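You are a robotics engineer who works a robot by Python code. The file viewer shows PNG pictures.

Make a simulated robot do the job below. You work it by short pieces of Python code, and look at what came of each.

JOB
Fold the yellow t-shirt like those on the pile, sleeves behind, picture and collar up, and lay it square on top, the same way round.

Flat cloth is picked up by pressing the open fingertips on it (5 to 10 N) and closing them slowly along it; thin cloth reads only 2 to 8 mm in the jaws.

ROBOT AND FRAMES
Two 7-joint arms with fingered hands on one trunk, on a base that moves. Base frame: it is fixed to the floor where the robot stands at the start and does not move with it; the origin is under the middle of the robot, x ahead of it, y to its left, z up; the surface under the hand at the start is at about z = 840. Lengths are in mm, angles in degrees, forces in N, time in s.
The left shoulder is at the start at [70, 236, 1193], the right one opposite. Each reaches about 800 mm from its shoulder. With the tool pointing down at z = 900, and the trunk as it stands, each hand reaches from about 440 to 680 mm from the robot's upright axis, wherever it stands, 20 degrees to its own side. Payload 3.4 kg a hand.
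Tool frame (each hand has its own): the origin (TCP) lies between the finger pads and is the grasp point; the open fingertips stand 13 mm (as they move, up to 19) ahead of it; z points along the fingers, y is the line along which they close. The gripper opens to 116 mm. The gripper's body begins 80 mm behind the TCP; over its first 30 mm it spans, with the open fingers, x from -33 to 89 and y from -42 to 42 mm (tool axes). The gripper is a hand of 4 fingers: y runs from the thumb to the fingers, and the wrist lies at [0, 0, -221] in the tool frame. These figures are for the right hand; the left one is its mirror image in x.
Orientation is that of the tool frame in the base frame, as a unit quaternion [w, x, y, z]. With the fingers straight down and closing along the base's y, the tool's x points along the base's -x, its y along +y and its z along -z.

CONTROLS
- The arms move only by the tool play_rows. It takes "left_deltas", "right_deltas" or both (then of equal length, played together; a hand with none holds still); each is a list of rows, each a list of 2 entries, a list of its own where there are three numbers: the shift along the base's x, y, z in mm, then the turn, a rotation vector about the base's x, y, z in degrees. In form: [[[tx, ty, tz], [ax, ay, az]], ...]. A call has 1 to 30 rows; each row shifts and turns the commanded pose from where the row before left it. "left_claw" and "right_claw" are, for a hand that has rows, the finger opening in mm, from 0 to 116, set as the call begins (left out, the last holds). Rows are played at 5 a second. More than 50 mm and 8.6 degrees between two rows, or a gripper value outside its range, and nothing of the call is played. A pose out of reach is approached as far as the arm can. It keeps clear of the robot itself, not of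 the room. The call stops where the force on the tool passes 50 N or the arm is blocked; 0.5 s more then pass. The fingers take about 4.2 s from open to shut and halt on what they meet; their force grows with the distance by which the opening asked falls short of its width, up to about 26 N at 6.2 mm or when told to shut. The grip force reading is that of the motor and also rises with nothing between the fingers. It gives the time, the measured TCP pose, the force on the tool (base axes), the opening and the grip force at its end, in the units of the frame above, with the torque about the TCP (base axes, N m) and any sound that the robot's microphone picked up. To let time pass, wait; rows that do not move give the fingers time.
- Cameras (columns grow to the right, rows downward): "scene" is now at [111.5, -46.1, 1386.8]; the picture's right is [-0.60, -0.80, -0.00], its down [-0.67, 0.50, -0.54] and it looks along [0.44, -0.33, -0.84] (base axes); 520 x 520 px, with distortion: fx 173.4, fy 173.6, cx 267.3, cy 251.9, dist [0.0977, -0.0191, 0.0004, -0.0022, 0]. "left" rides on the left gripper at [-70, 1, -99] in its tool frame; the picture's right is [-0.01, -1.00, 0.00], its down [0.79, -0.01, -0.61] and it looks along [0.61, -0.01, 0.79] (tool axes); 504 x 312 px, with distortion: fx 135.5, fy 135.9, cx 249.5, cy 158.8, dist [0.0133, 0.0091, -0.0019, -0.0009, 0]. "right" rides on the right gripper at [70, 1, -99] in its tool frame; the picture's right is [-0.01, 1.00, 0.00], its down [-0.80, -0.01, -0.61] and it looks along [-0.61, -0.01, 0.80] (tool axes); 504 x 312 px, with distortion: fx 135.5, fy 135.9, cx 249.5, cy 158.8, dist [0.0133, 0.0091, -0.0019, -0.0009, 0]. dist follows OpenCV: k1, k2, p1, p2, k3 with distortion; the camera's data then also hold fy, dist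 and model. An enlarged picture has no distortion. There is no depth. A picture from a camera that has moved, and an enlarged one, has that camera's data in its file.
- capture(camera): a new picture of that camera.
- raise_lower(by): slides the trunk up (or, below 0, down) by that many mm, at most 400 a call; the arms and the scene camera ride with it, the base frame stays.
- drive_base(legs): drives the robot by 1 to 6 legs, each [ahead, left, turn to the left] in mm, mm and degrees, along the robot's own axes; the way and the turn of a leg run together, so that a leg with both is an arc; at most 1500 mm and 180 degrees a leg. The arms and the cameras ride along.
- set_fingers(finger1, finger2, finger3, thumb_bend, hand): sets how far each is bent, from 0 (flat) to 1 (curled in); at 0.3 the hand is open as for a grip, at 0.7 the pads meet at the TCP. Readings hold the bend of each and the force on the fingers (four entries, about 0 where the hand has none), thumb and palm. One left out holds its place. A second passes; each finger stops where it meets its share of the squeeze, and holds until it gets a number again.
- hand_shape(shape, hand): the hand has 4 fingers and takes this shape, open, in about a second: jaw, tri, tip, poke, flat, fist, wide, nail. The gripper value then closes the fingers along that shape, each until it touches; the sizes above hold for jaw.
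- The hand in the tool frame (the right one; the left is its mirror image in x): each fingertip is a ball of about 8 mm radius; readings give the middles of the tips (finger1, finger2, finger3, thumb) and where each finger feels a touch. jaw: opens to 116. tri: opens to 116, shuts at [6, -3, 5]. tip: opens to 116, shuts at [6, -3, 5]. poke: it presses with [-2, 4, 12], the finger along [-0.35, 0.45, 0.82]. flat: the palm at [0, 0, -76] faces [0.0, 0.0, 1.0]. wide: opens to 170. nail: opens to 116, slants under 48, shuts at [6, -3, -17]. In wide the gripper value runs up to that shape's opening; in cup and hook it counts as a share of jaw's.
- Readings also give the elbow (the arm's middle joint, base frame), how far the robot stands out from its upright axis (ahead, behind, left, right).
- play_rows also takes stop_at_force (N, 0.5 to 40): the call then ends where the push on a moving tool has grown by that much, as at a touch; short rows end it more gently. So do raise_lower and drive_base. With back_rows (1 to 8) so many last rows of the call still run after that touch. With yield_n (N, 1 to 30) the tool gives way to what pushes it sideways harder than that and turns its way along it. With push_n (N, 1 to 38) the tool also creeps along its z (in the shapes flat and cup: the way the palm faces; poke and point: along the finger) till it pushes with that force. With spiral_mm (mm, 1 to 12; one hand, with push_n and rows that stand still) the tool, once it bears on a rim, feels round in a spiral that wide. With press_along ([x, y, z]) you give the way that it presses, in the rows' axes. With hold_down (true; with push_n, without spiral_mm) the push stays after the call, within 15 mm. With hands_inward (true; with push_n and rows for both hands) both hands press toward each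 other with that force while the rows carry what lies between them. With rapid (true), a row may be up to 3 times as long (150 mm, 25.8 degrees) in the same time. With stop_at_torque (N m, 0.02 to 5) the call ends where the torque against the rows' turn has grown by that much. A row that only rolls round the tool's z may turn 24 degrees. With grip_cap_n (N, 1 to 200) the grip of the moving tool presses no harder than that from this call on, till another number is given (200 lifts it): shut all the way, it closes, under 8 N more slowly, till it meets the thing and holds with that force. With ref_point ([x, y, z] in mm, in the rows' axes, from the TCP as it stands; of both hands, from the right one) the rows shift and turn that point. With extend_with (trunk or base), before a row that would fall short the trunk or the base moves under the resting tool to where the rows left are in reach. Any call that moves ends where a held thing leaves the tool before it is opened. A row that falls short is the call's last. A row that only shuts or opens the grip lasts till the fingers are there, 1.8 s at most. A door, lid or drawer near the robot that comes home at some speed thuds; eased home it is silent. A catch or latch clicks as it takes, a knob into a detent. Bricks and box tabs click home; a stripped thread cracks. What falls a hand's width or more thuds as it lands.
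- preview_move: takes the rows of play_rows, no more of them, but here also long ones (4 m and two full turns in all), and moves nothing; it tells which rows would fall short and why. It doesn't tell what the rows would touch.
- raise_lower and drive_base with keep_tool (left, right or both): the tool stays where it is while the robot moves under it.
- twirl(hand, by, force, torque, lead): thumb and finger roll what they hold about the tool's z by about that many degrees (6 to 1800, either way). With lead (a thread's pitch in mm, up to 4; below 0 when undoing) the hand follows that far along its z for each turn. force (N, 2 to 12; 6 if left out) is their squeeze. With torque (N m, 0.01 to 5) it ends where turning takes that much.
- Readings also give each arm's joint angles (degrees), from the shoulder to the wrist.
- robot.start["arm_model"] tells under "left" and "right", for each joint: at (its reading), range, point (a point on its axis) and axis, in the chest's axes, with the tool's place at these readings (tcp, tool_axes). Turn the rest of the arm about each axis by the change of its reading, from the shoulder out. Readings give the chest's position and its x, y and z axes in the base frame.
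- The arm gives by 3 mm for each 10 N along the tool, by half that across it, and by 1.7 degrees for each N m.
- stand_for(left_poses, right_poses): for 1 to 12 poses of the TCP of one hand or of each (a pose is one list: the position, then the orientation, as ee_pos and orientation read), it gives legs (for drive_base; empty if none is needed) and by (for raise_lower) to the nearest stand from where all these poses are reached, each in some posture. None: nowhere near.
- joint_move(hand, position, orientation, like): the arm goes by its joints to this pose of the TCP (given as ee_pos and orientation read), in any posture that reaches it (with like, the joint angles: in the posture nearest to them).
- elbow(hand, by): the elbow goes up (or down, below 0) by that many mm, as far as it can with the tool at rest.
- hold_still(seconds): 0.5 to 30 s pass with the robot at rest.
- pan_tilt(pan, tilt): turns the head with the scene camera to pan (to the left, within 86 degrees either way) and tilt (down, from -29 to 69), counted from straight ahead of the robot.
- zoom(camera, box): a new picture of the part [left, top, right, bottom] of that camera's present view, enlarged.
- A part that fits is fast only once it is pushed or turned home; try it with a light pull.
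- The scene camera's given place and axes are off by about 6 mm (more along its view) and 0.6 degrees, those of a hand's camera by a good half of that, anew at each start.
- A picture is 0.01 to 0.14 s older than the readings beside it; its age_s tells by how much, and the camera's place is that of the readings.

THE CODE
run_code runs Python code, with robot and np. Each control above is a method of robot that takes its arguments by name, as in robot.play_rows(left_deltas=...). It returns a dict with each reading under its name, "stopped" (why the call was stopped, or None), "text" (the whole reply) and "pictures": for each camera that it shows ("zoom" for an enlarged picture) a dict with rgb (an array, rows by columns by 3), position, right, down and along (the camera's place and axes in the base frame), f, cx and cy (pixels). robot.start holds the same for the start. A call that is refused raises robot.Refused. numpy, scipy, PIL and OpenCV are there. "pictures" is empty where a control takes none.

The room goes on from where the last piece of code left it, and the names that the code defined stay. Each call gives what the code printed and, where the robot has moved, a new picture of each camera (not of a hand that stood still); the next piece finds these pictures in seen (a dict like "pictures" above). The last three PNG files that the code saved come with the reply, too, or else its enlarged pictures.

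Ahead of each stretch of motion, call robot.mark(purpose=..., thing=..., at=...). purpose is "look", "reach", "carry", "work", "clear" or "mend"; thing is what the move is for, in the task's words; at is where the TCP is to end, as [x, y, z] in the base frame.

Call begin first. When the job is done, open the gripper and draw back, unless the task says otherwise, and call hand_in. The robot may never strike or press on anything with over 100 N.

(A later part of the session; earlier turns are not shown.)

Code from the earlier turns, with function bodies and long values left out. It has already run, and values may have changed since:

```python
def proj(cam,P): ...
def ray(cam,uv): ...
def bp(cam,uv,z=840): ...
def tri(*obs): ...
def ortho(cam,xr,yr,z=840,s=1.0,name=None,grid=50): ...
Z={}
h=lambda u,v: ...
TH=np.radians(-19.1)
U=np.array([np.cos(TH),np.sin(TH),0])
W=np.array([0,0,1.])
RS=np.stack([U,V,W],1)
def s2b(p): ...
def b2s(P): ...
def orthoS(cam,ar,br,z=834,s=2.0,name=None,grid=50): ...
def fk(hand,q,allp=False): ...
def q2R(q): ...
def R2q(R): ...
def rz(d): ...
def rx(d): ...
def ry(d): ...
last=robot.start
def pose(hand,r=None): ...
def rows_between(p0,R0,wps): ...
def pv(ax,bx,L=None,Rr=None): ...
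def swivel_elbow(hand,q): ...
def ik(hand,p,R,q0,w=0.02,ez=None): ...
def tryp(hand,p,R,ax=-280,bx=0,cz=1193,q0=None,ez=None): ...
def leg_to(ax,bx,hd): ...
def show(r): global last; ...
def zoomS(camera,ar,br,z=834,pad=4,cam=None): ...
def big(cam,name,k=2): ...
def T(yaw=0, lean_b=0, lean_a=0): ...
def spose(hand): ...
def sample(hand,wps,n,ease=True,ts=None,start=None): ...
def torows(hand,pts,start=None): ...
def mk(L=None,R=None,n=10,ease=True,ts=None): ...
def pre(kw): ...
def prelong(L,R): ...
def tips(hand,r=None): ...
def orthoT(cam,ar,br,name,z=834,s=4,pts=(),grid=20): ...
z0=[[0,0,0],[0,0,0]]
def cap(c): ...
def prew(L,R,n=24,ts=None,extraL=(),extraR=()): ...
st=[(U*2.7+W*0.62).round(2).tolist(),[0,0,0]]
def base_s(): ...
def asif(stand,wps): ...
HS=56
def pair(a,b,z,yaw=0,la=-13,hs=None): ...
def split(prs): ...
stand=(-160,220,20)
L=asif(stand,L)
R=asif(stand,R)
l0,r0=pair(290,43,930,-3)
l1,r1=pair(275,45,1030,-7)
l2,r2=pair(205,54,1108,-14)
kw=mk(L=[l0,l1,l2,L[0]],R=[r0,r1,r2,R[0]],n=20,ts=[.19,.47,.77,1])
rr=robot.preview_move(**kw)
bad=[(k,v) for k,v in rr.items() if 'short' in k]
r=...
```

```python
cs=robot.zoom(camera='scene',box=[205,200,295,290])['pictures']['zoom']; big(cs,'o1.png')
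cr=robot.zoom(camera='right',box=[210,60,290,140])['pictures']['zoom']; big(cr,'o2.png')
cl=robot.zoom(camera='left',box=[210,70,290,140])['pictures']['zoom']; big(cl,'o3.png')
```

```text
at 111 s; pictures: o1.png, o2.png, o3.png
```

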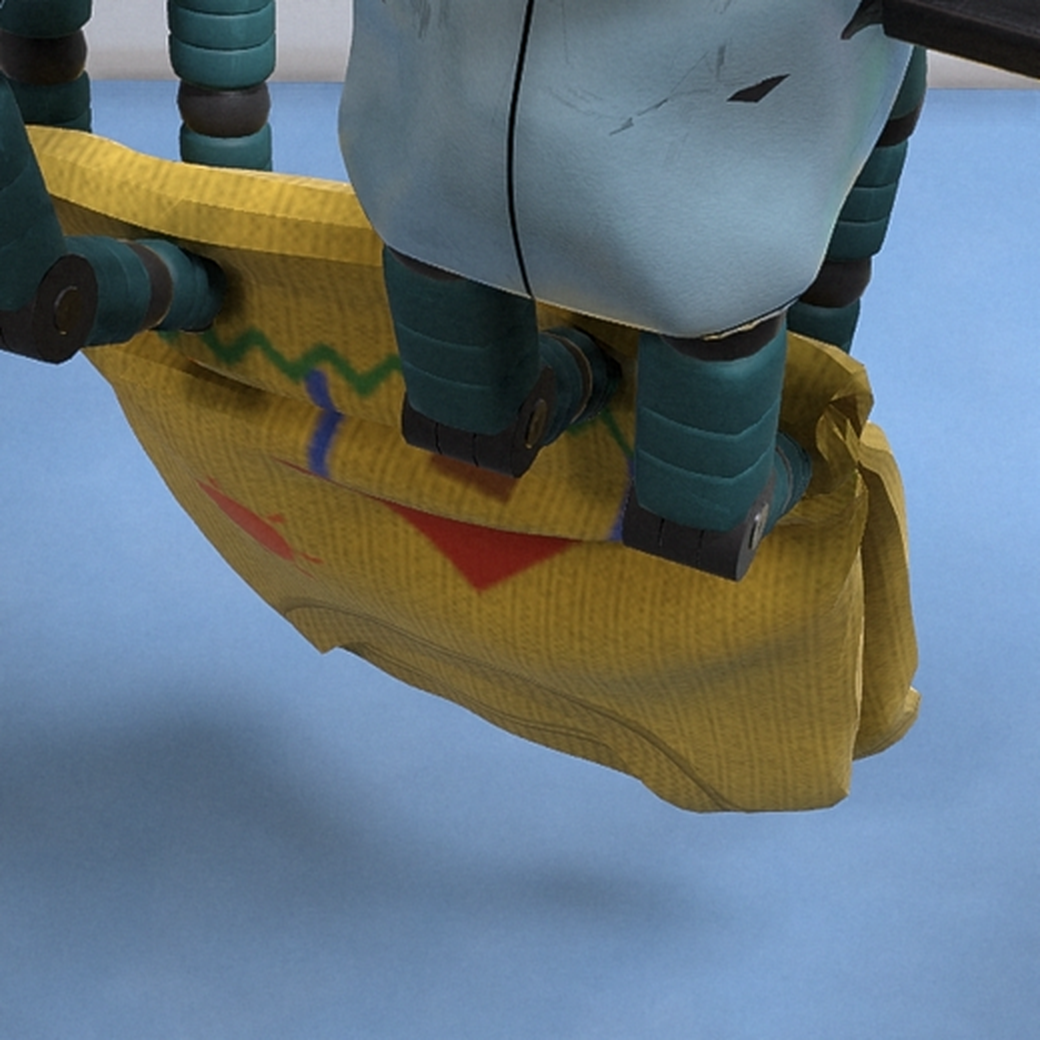

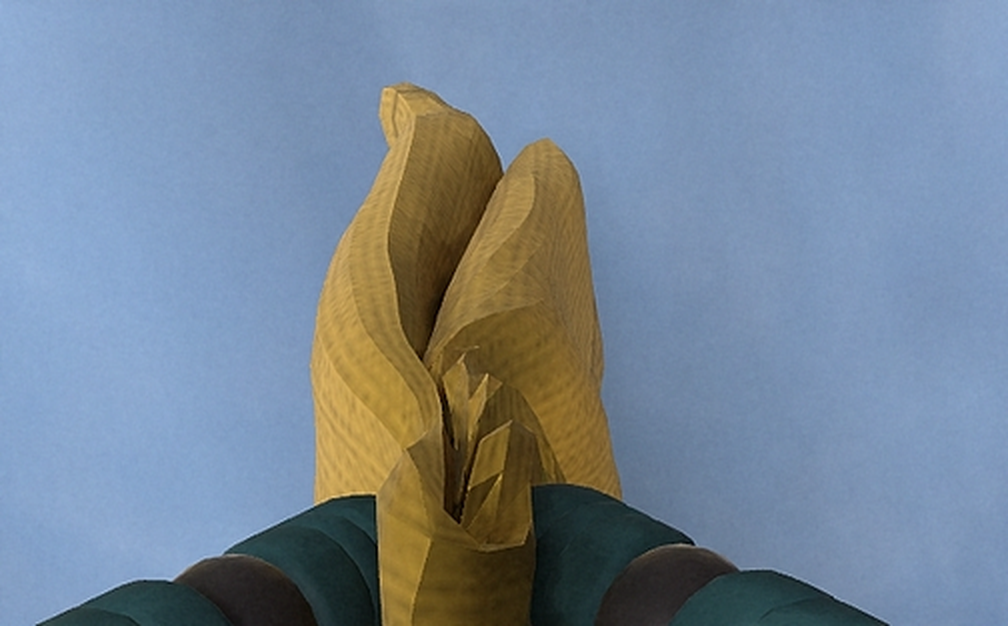

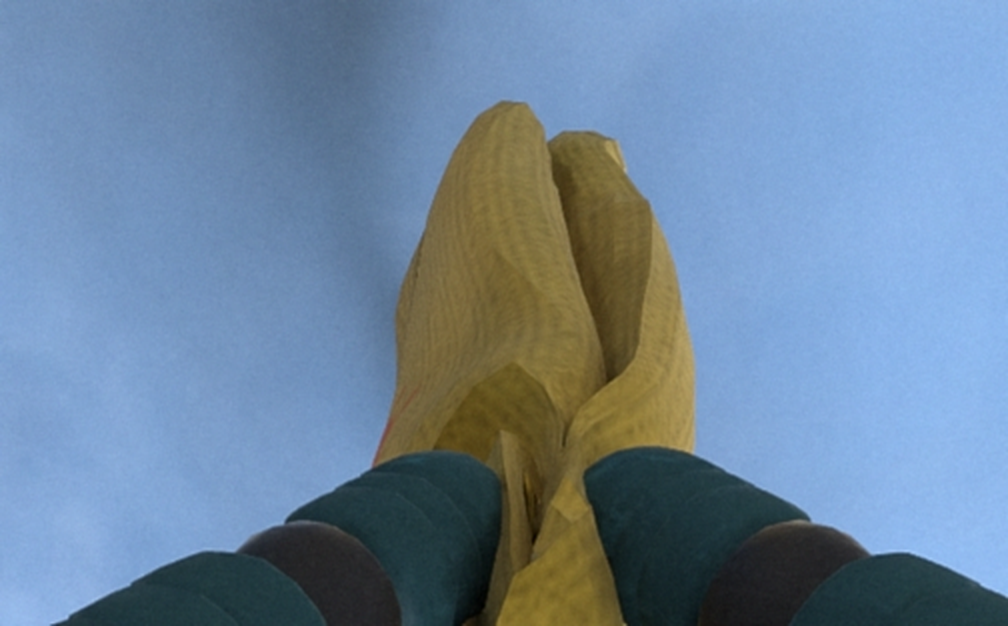

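```python
for nm,a,b in (('shR',(848,793),(546,139)),('hemR',(917,697),(398,85))):
    P,e=tri((cs,h(*a)),(cr,h(*b))); print(nm,b2s(P).round(),e)
pl,Rl=spose('left'); pr,Rr=spose('right')
n=np.cross(pl-pr,[0,0,1]); n/=np.linalg.norm(n); print(n)
def onplane(cam,uv,off):
    r_=ray(cam,[uv])[0]@RS; c=b2s(cam['position']); t=((pr+n*off-c)@n)/(r_@n); P=c+t*r_
    return np.round([(P-(pl+pr)/2)@((pl-pr)/np.linalg.norm(pl-pr)),P[2]-pr[2]]).tolist()
for off in (-20,-10,0):
    print(off,'collarL',onplane(cs,h(324,653),off),'collarR',onplane(cs,h(690,810),off),'shR',onplane(cs,h(848,793),off),'rooftip',onplane(cs,h(482,592),off),'zig',onplane(cs,h(330,365),off),'top',onplane(cs,h(300,200),off))
```

```text
shR [127. -23. 941.] [1.1, 1.1]
hemR [161. -44. 932.] [0.1, 0.1]
[ 0.93661514 -0.35035992  0.        ]
-20 collarL [20.0, -109.0] collarR [-64.0, -126.0] shR [-97.0, -97.0] rooftip [-21.0, -66.0] zig [1.0, -9.0] top [-0.0, 30.0]
-10 collarL [29.0, -128.0] collarR [-60.0, -145.0] shR [-95.0, -116.0] rooftip [-15.0, -82.0] zig [9.0, -23.0] top [7.0, 19.0]
0 collarL [37.0, -147.0] collarR [-55.0, -165.0] shR [-93.0, -134.0] rooftip [-9.0, -99.0] zig [16.0, -36.0] top [14.0, 7.0]
at 111 s; pictures: none, as the robot has not moved
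```

```python
print(last['stands out'])
print('wall foot',b2s(bp(Z['b2'],[h(283,560),h(274,680)],0)).round())
leg=leg_to(-160,210,20); print(leg)
r=robot.drive_base(legs=[leg]); show(r)
big(robot.zoom(camera='scene',box=[170,150,330,310])['pictures']['zoom'],'o1.png')
big(robot.zoom(camera='left',box=[130,30,370,200])['pictures']['zoom'],'o2.png')
big(robot.zoom(camera='right',box=[130,30,370,200])['pictures']['zoom'],'o3.png')
```

```text
[450.0, 260.0, 480.0, 340.0]
wall foot [[ 126. 1002.    0.]
 [ -83.  998.    0.]]
[129.1, 184.7, 20.2]
t 115.5 stopped None
  left [ 183.8  450.6 1135.1] z [ 0.23 -0.03 -0.97] x [-0.01 -1.    0.03] F [0.7, -1.0, -0.1] w 2.7 gf 26.5 ff [0.1, 0.0, 0.0, 0.0, 0.1, 0.0] q [116.0, 47.0, -87.0, 120.0, -73.0, 91.0, 55.0] el [ -54.  690. 1287.]
  right [ 182.9  338.5 1135.3] z [ 0.22  0.03 -0.97] x [-0.   -1.   -0.03] F [0.7, 1.7, -0.3] w 3.4 gf 26.2 ff [0.0, 0.0, 0.0, 0.0, 0.0, 0.1] q [115.0, 16.0, -82.0, 109.0, -75.0, 99.0, 114.0] el [ 237.   48. 1309.]
  base [-154.9  213.6    0. ] 19.8 chest z 1192.9
at 116 s; pictures: scene, right, left, o1.png, o2.png, o3.png
```

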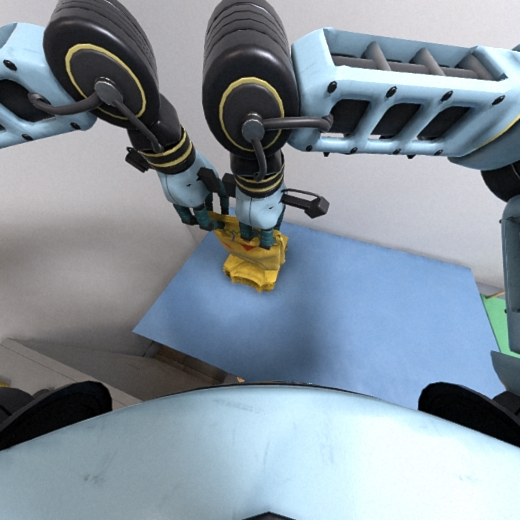

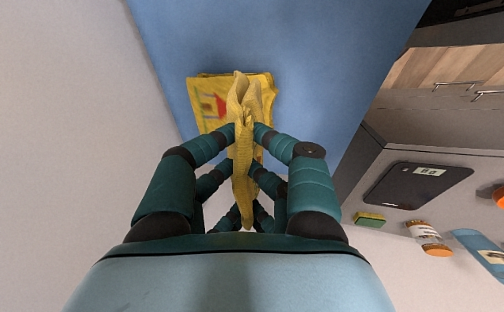

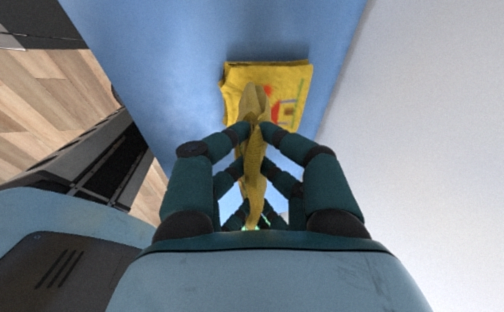

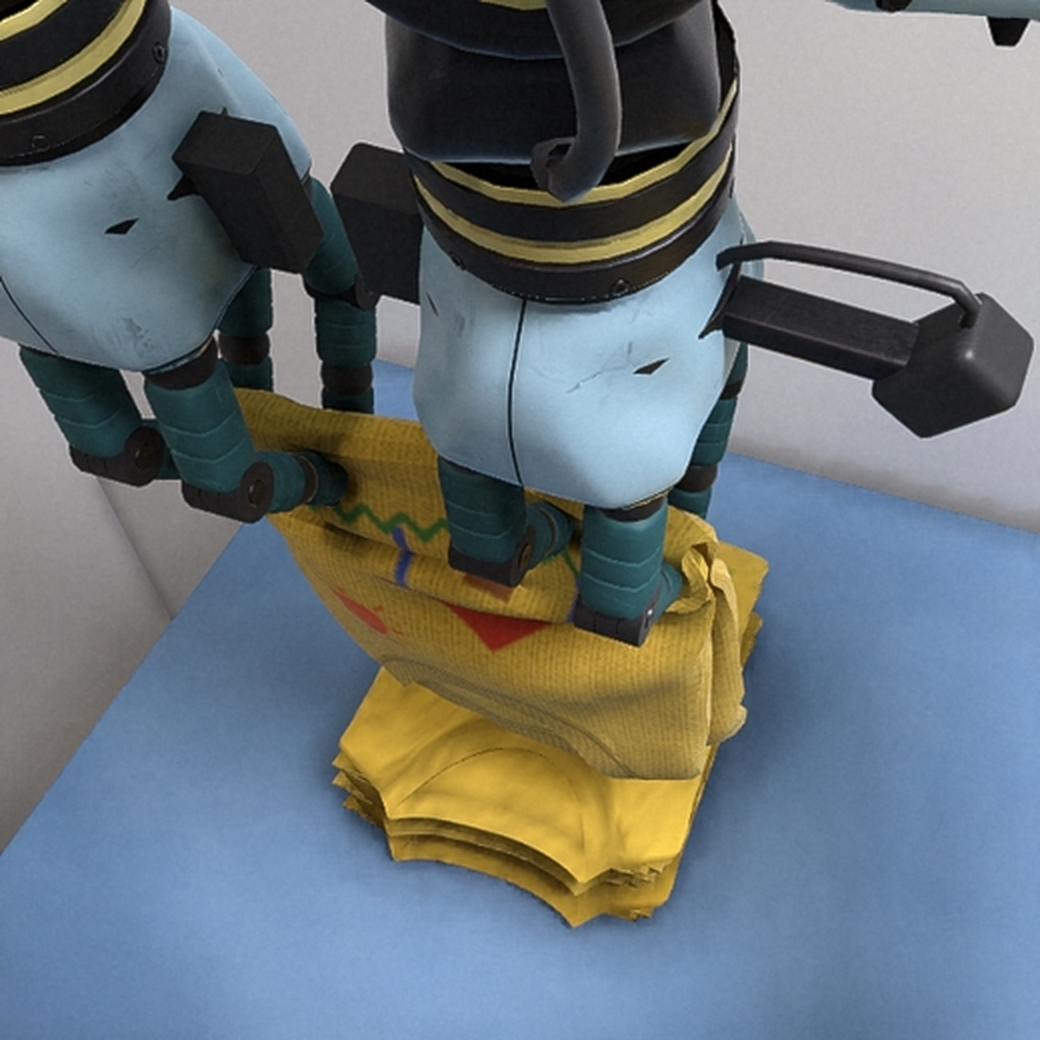

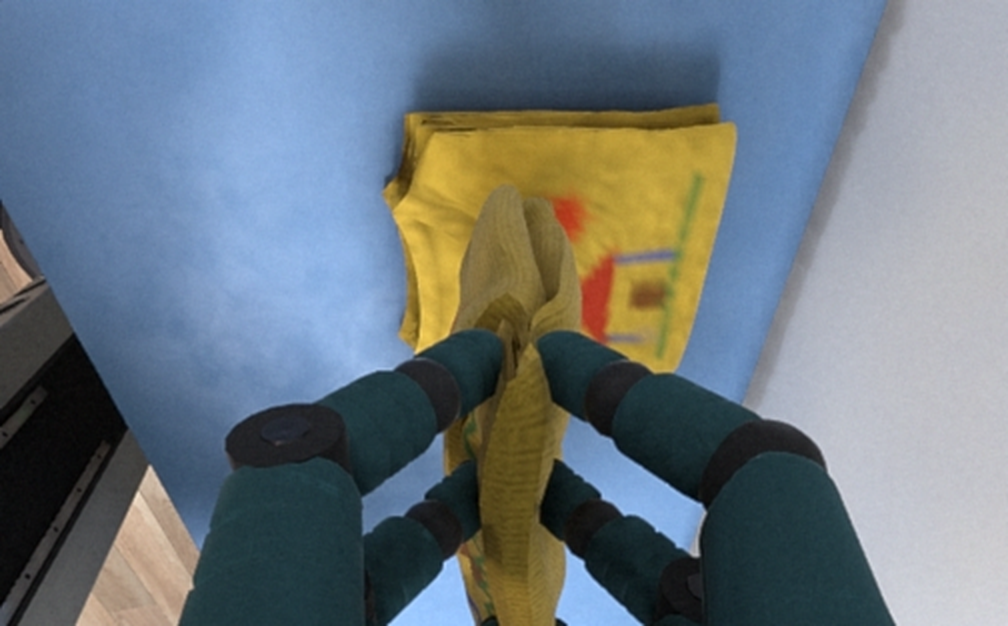

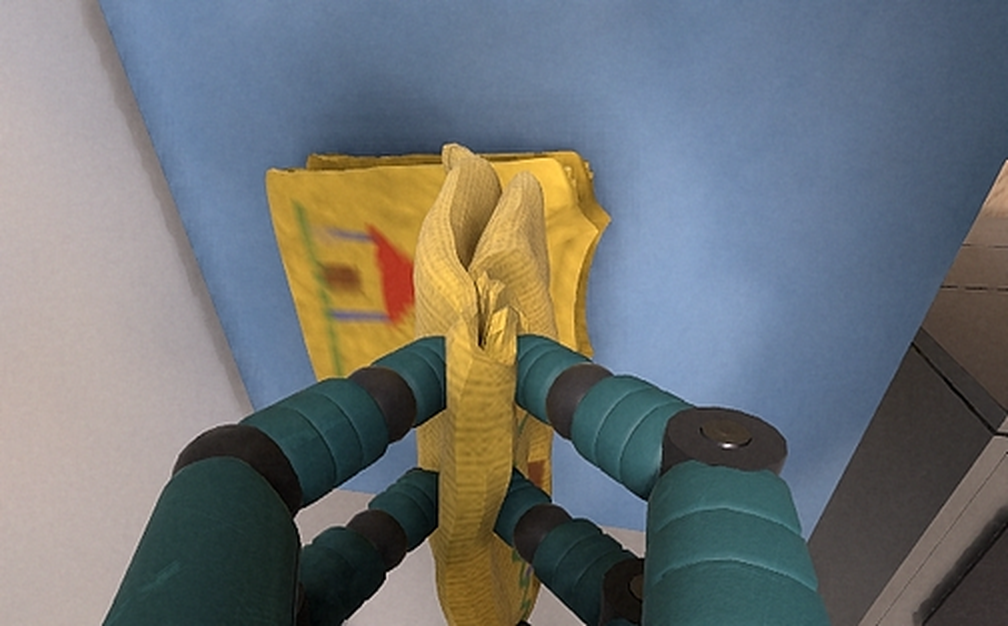

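```python
cs=robot.zoom(camera='scene',box=[170,150,330,310])['pictures']['zoom']
cl=robot.zoom(camera='left',box=[130,30,370,200])['pictures']['zoom']
cr=robot.zoom(camera='right',box=[130,30,370,200])['pictures']['zoom']
for nm,obs in (('collarL',[(cs,(388,815)),(cl,(392,211))]),('shL',[(cs,(340,742)),(cl,(432,135))]),('collarR',[(cs,(580,880)),(cr,(600,228))]),('shR',[(cs,(680,858)),(cr,(553,158))]),('farR',[(cs,(768,562)),(cr,(267,171))]),('hang shR',[(cs,(702,770)),(cr,(524,171))]),('hang hemR',[(cs,(744,712)),(cr,(450,145))])):
    P,e=tri(*[(c,h(*uv)) for c,uv in obs]); print(nm,b2s(P).round(),e)
for z in (880,887,894):
    print(z,'L',b2s(bp(cl,[h(432,135),h(580,126),h(736,124),h(392,211),h(683,365)],z)).round()[:,:2].tolist(),'R',b2s(bp(cr,[h(553,158),h(410,166),h(267,171),h(600,228),h(315,378)],z)).round()[:,:2].tolist())
for z in (930,945,960): print(z,b2s(bp(cl,[h(508,187),h(542,198)],z)).round()[:,:2].tolist(),b2s(bp(cr,[h(524,171),h(450,145)],z)).round()[:,:2].tolist())
```

```text
collarL [173. 452. 884.] [1.5, 1.5]
shL [199. 491. 889.] [1.5, 1.5]
collarR [180. 356. 862.] [0.4, 0.4]
shR [215. 317. 846.] [1.3, 1.3]
farR [464. 335. 793.] [2.2, 2.2]
hang shR [216. 311. 939.] [1.0, 1.0]
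hang hemR [257. 302. 930.] [0.2, 0.2]
880 L [[202.0, 489.0], [291.0, 492.0], [397.0, 492.0], [174.0, 450.0], [404.0, 321.0]] R [[210.0, 314.0], [301.0, 319.0], [405.0, 323.0], [179.0, 351.0], [413.0, 481.0]]
887 L [[201.0, 490.0], [289.0, 493.0], [393.0, 493.0], [174.0, 452.0], [399.0, 325.0]] R [[209.0, 313.0], [298.0, 318.0], [400.0, 322.0], [178.0, 350.0], [408.0, 477.0]]
894 L [[200.0, 491.0], [286.0, 494.0], [388.0, 494.0], [173.0, 453.0], [394.0, 329.0]] R [[208.0, 312.0], [295.0, 317.0], [395.0, 321.0], [178.0, 348.0], [403.0, 473.0]]
930 [[235.0, 470.0], [254.0, 464.0]] [[218.0, 313.0], [257.0, 302.0]]
945 [[231.0, 473.0], [250.0, 467.0]] [[215.0, 311.0], [253.0, 300.0]]
960 [[228.0, 476.0], [245.0, 470.0]] [[212.0, 308.0], [248.0, 298.0]]
at 116 s; pictures: 259_zoom.png, 260_zoom.png, 261_zoom.png
```

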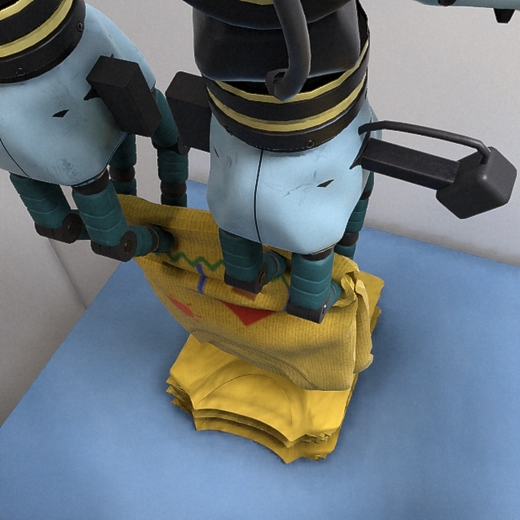

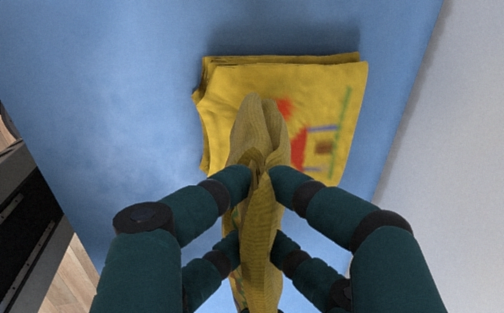

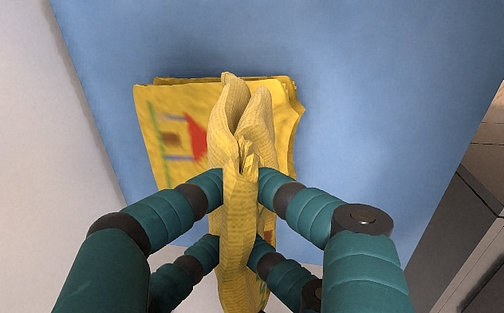

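```python
L,R=split([pair(165,401,1134,0.5,0),pair(152,403,1118,1,8),pair(155,403,1095,1,10)])
kw=mk(L=L,R=R,n=10,ts=[.45,.75,1])
rr=robot.preview_move(**kw); bad=[(k,v) for k,v in rr.items() if 'short' in k]; print(bad)
if not bad:
    r=robot.play_rows(**kw); show(r)
    cs=robot.zoom(camera='scene',box=[170,180,330,340])['pictures']['zoom']; big(cs,'o1.png')
    cl=robot.zoom(camera='left',box=[150,30,390,200])['pictures']['zoom']; big(cl,'o2.png')
    cr=robot.zoom(camera='right',box=[110,30,350,200])['pictures']['zoom']; big(cr,'o3.png')
```

```text
[]
t 118.9 stopped None
  left [ 154.   459.9 1094.5] z [-0.17 -0.04 -0.98] x [ 0.02 -1.    0.03] F [-0.5, -0.8, -0.4] w 3.2 gf 26.2 ff [0.0, 0.0, 0.1, 0.1, 0.0, 0.1] q [110.0, 42.0, -91.0, 111.0, -62.0, 101.0, 53.0] el [ -25.  680. 1271.]
  right [ 156.   347.9 1095.1] z [-0.17  0.03 -0.98] x [ 0.01 -1.   -0.04] F [-0.7, 0.2, 0.1] w 3.9 gf 26.5 ff [0.0, 0.0, 0.0, 0.0, 0.0, 0.0] q [103.0, 18.0, -81.0, 104.0, -66.0, 94.0, 108.0] el [ 256.   47. 1257.]
  base [-154.8  213.6    0. ] 19.8 chest z 1192.9
at 120 s; pictures: scene, right, left, o1.png, o2.png, o3.png
```

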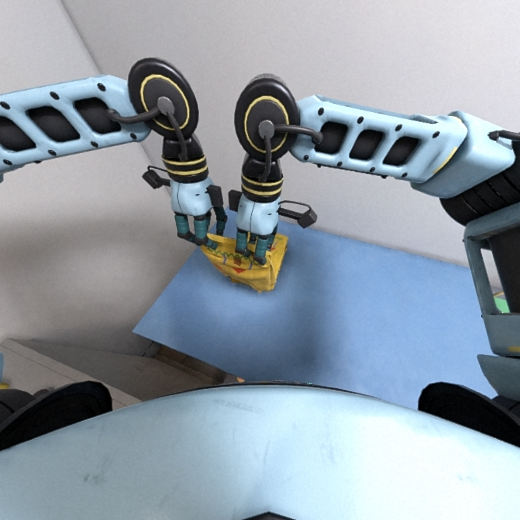

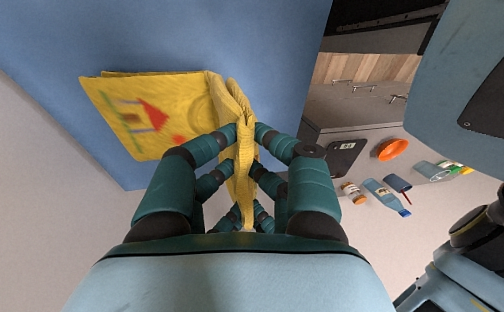

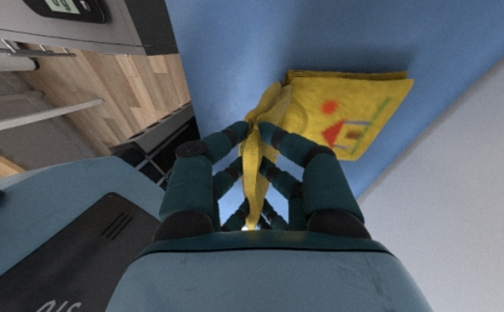

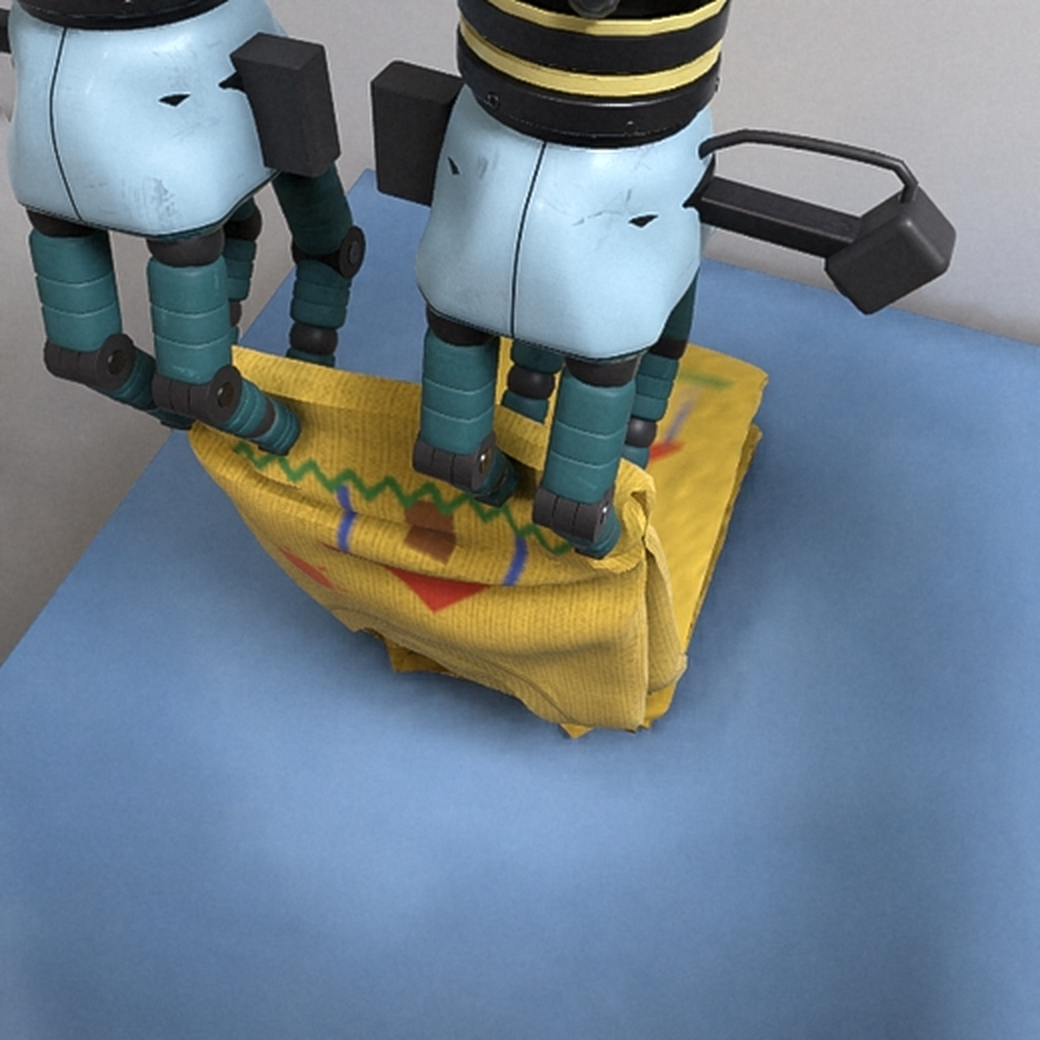

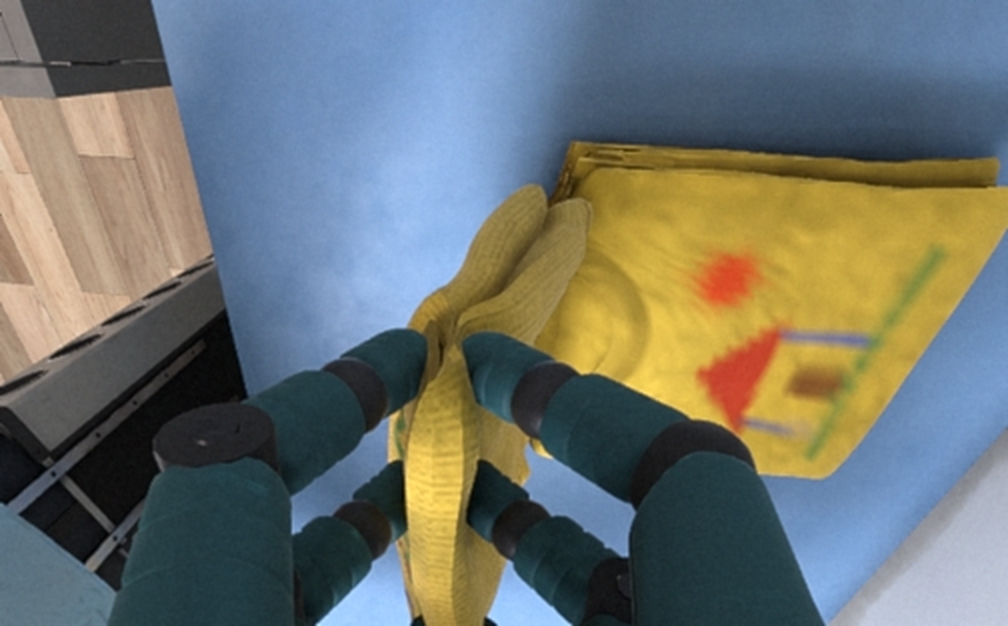

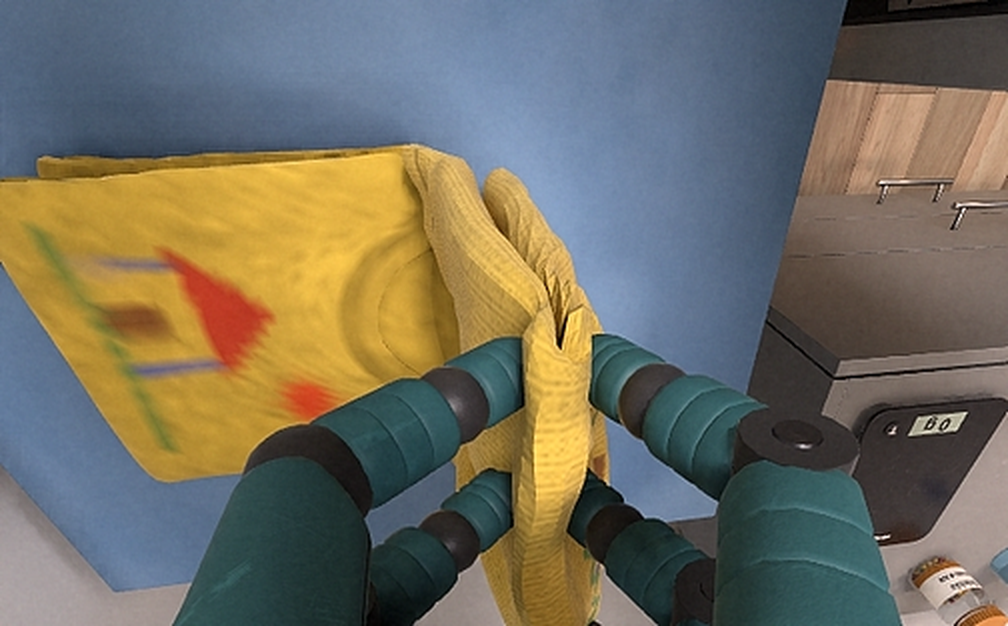

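```python
for nm,obs in (('hang shR',[(cs,(642,722)),(cr,(500,168))]),('hang hemR',[(cs,(686,660)),(cr,(414,147))])):
    P,e=tri(*[(c,h(*uv)) for c,uv in obs]); print(nm,b2s(P).round(),e)
for z in (885,900): print(z,b2s(bp(cl,[h(535,185),h(585,203),h(597,168)],z)).round()[:,:2].tolist(),b2s(bp(cr,[h(500,168),h(414,147),h(450,150),h(400,155)],z)).round()[:,:2].tolist())
big(robot.zoom(camera='scene',box=[245,255,295,305])['pictures']['zoom'],'o1.png')
big(robot.zoom(camera='right',box=[190,60,260,110])['pictures']['zoom'],'o2.png')
big(robot.zoom(camera='left',box=[245,60,315,110])['pictures']['zoom'],'o3.png')
```

```text
hang shR [158. 317. 904.] [0.1, 0.1]
hang hemR [198. 309. 895.] [0.1, 0.1]
885 [[172.0, 481.0], [199.0, 474.0], [202.0, 491.0]] [[157.0, 320.0], [199.0, 310.0], [182.0, 312.0], [206.0, 314.0]]
900 [[172.0, 484.0], [198.0, 477.0], [200.0, 493.0]] [[158.0, 318.0], [198.0, 309.0], [181.0, 310.0], [205.0, 312.0]]
at 120 s; pictures: o1.png, o2.png, o3.png
```

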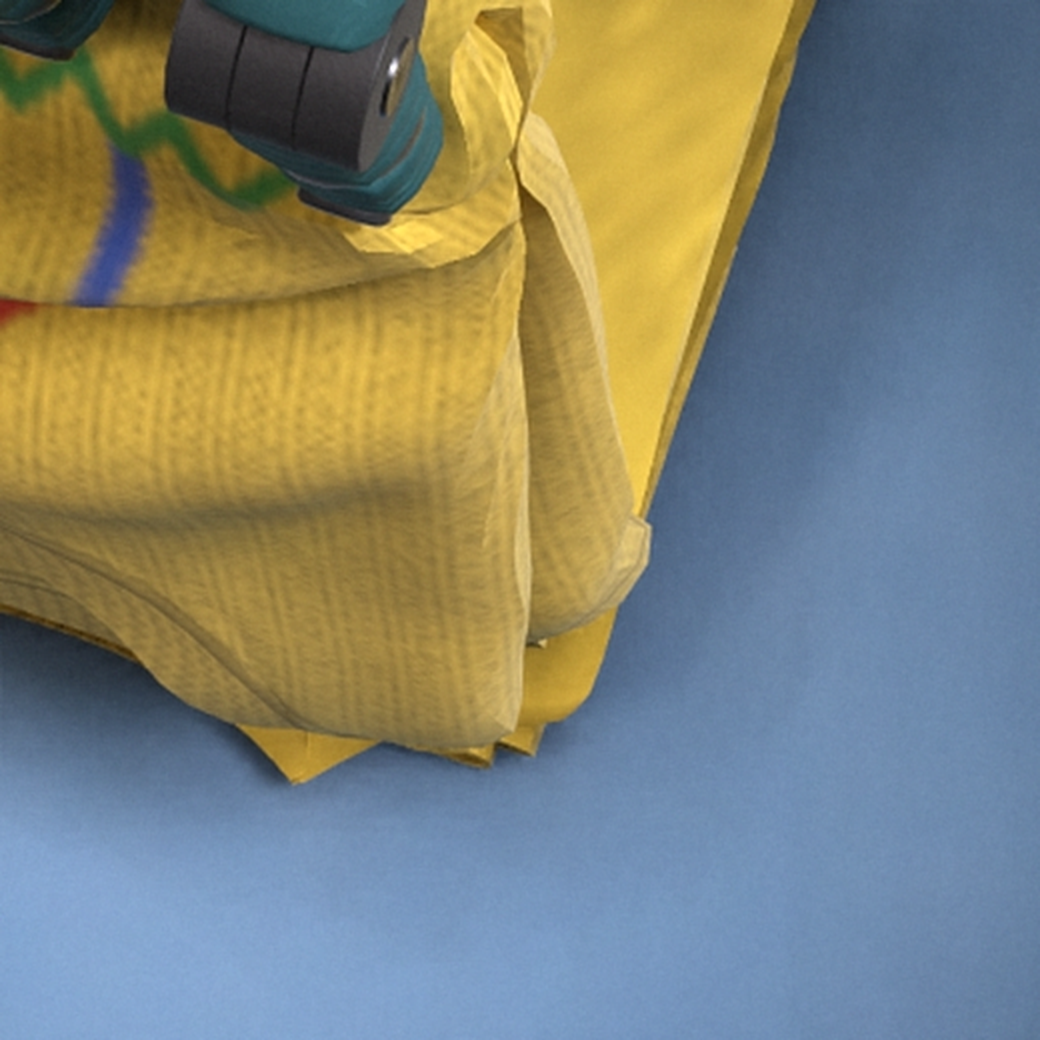

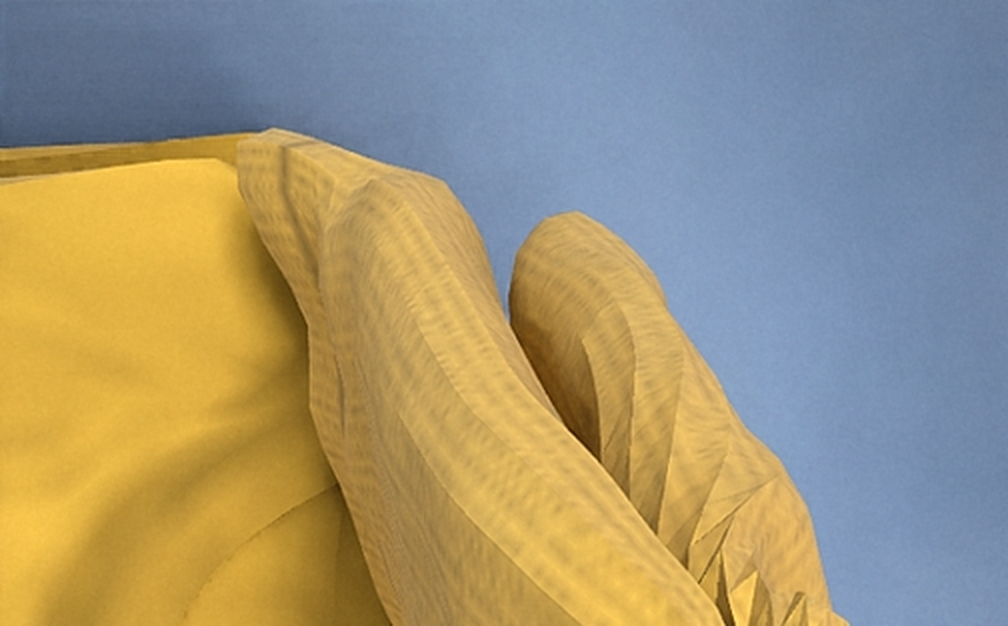

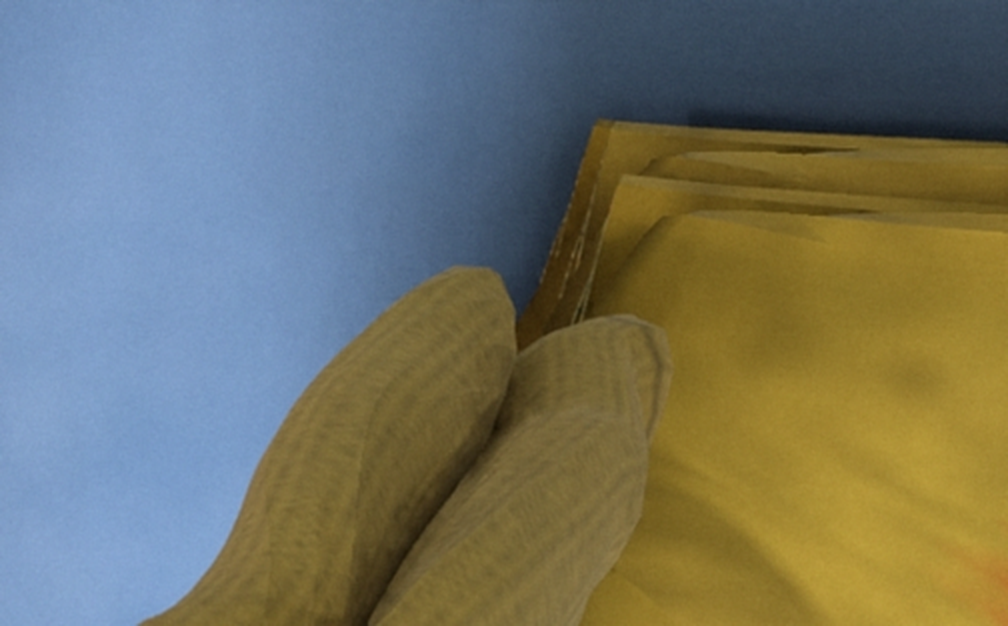

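```python
L,R=split([pair(136,406,1088,1,10),pair(140,407,1070,1,10),pair(190,407,1064,1,10),pair(285,407,978,1,7),pair(335,407,935,1,5),pair(362,407,925,1,3)])
kw=mk(L=L,R=R,n=26,ts=[.10,.18,.33,.68,.88,1],ease=False)
rr=robot.preview_move(**kw); bad=[(k,v) for k,v in rr.items() if 'short' in k]; print(bad)
if not bad:
    r=robot.play_rows(**kw); show(r)
    cs=zoomS('scene',(140,440),(290,520),z=895); big(cs,'o1.png')
    cl=robot.zoom(camera='left',box=[0,40,340,260])['pictures']['zoom']; big(cl,'o2.png')
    cr=robot.zoom(camera='right',box=[164,40,504,260])['pictures']['zoom']; big(cr,'o3.png')
```

```text
[]
t 125.9 stopped None
  left [359.1 461.4 928.9] z [-0.06 -0.03 -1.  ] x [ 0.02 -1.    0.03] F [-2.0, -0.7, 7.3] w 3.2 gf 26.1 ff [0.0, 0.0, 0.0, 0.0, 0.0, 0.0] q [90.0, 9.0, -100.0, 53.0, -80.0, 84.0, 25.0] el [  86.  566. 1189.]
  right [360.3 350.3 929. ] z [-0.06  0.03 -1.  ] x [ 0.02 -1.   -0.03] F [-4.5, 2.7, 10.5] w 3.8 gf 26.4 ff [0.0, 0.1, 0.0, 0.1, 0.1, 0.0] q [88.0, 15.0, -95.0, 69.0, -86.0, 84.0, 72.0] el [ 261.   62. 1180.]
  base [-154.9  213.6    0. ] 19.8 chest z 1192.2
at 126 s; pictures: scene, right, left, o1.png, o2.png, o3.png
```

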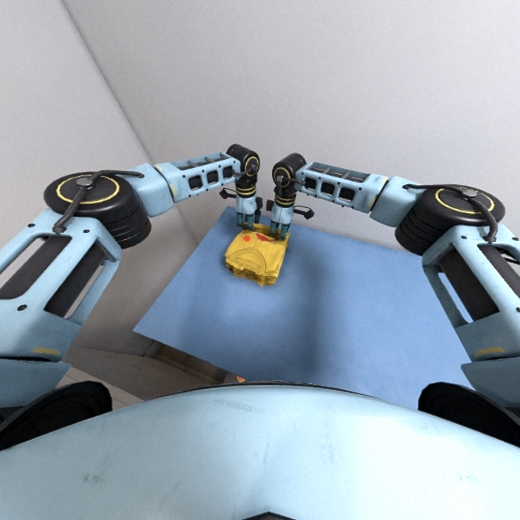

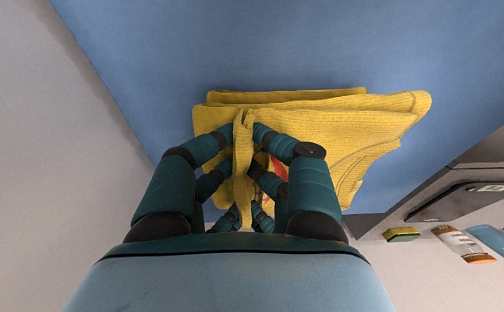

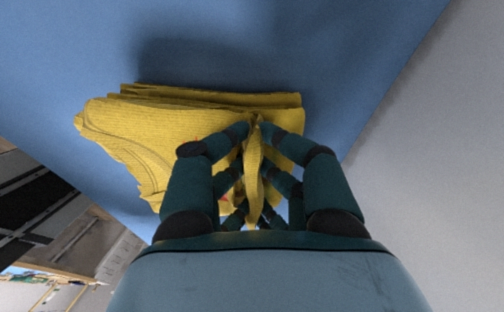

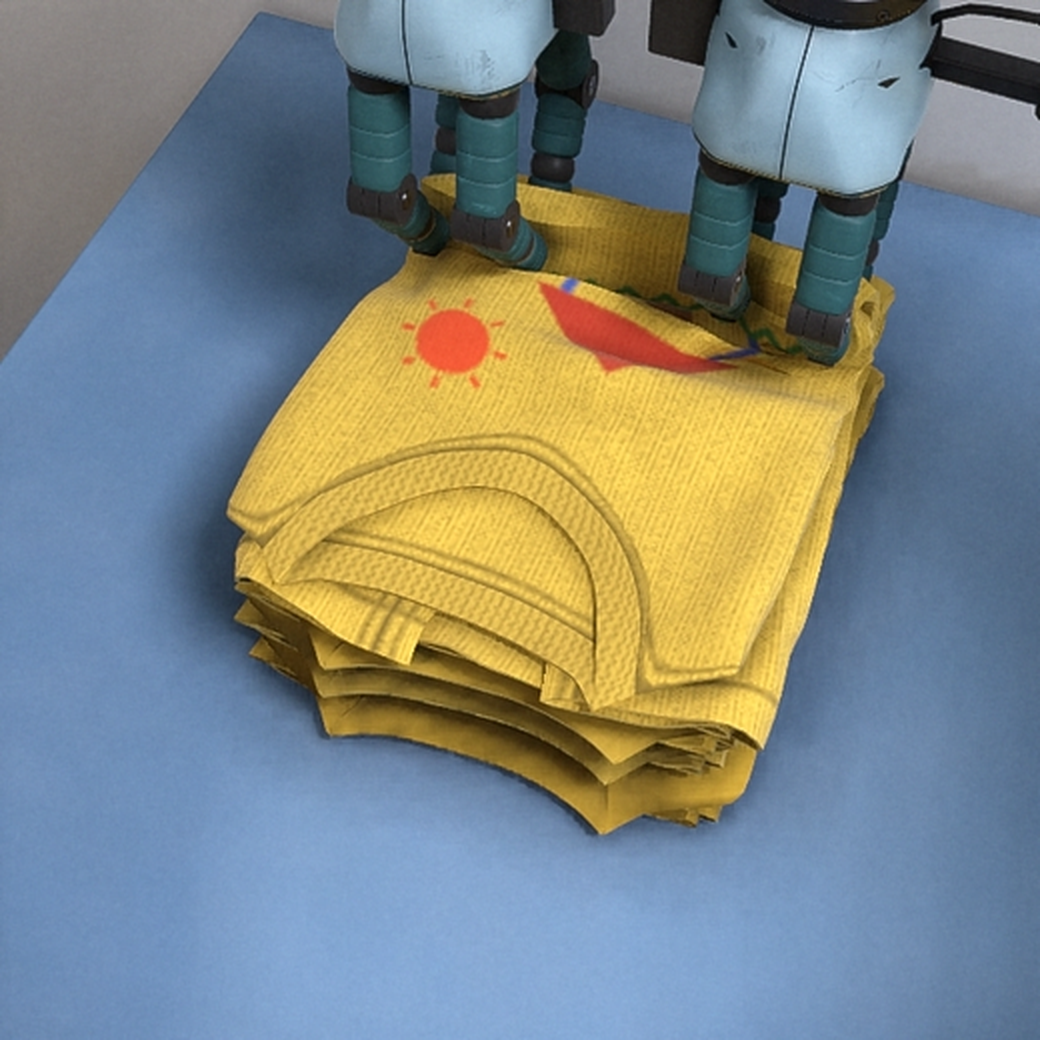

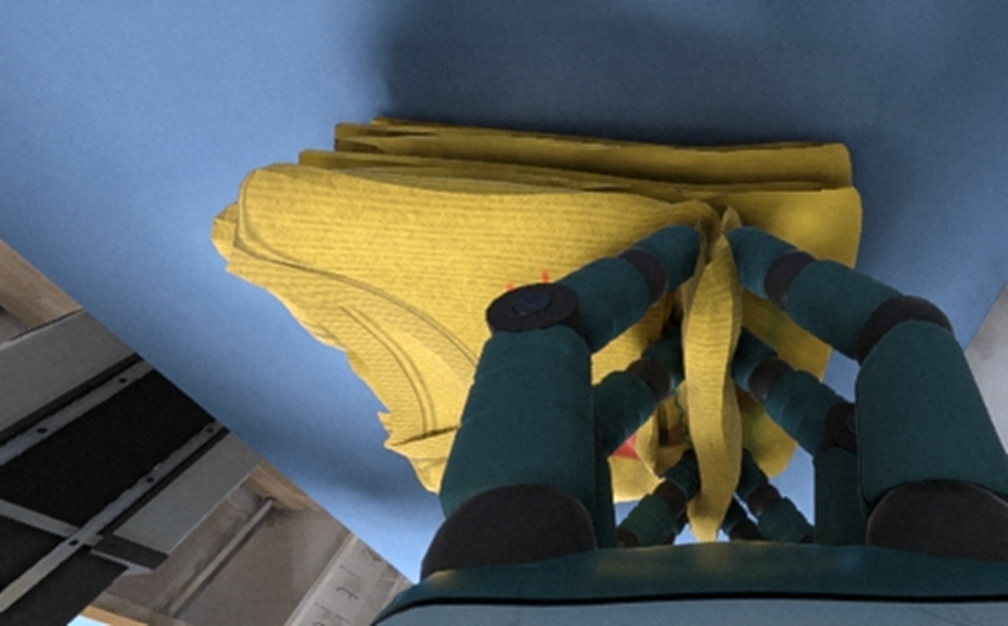

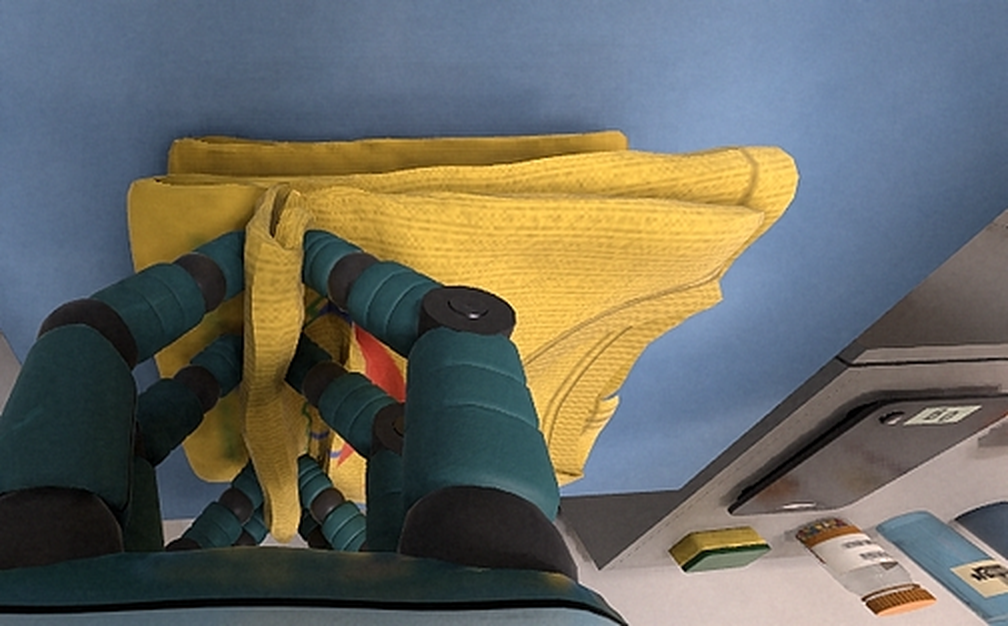

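```python
for nm,obs in (('shR',[(cs,(738,672)),(cr,(766,214))]),('hemR',[(cs,(765,748)),(cr,(797,175))]),('collarR',[(cs,(597,708)),(cr,(722,297))]),('shL',[(cs,(229,512)),(cl,(245,178))]),('hemL',[(cs,(237,580)),(cl,(213,225))]),('collarL',[(cs,(278,583)),(cl,(227,270))]),('pile collarR',[(cs,(612,765)),(Z['pile2'],(609,713))]),('pile farR',[(cs,(893,288)),(cr,(131,182))])):
    P,e=tri(*[(c,h(*uv)) for c,uv in obs]); print(nm,b2s(P).round(),e)
orthoS(cs,(130,440),(280,530),z=912,s=3.3,name='o1.png',grid=20)
big(zoomS('scene',(290,400),(310,500),z=920),'o2.png')
big(robot.zoom(camera='right',box=[225,90,345,230])['pictures']['zoom'],'o3.png')
```

```text
shR [216. 322. 918.] [1.2, 1.2]
hemR [200. 310. 907.] [4.1, 4.1]
collarR [194. 359. 909.] [0.9, 0.9]
shL [219. 493. 912.] [0.9, 0.9]
hemL [197. 477. 913.] [1.6, 1.6]
collarL [197. 463. 918.] [0.9, 0.9]
pile collarR [181. 353. 886.] [7.0, 7.0]
pile farR [417. 325. 874.] [1.6, 1.6]
at 126 s; pictures: o1.png, o2.png, o3.png
```

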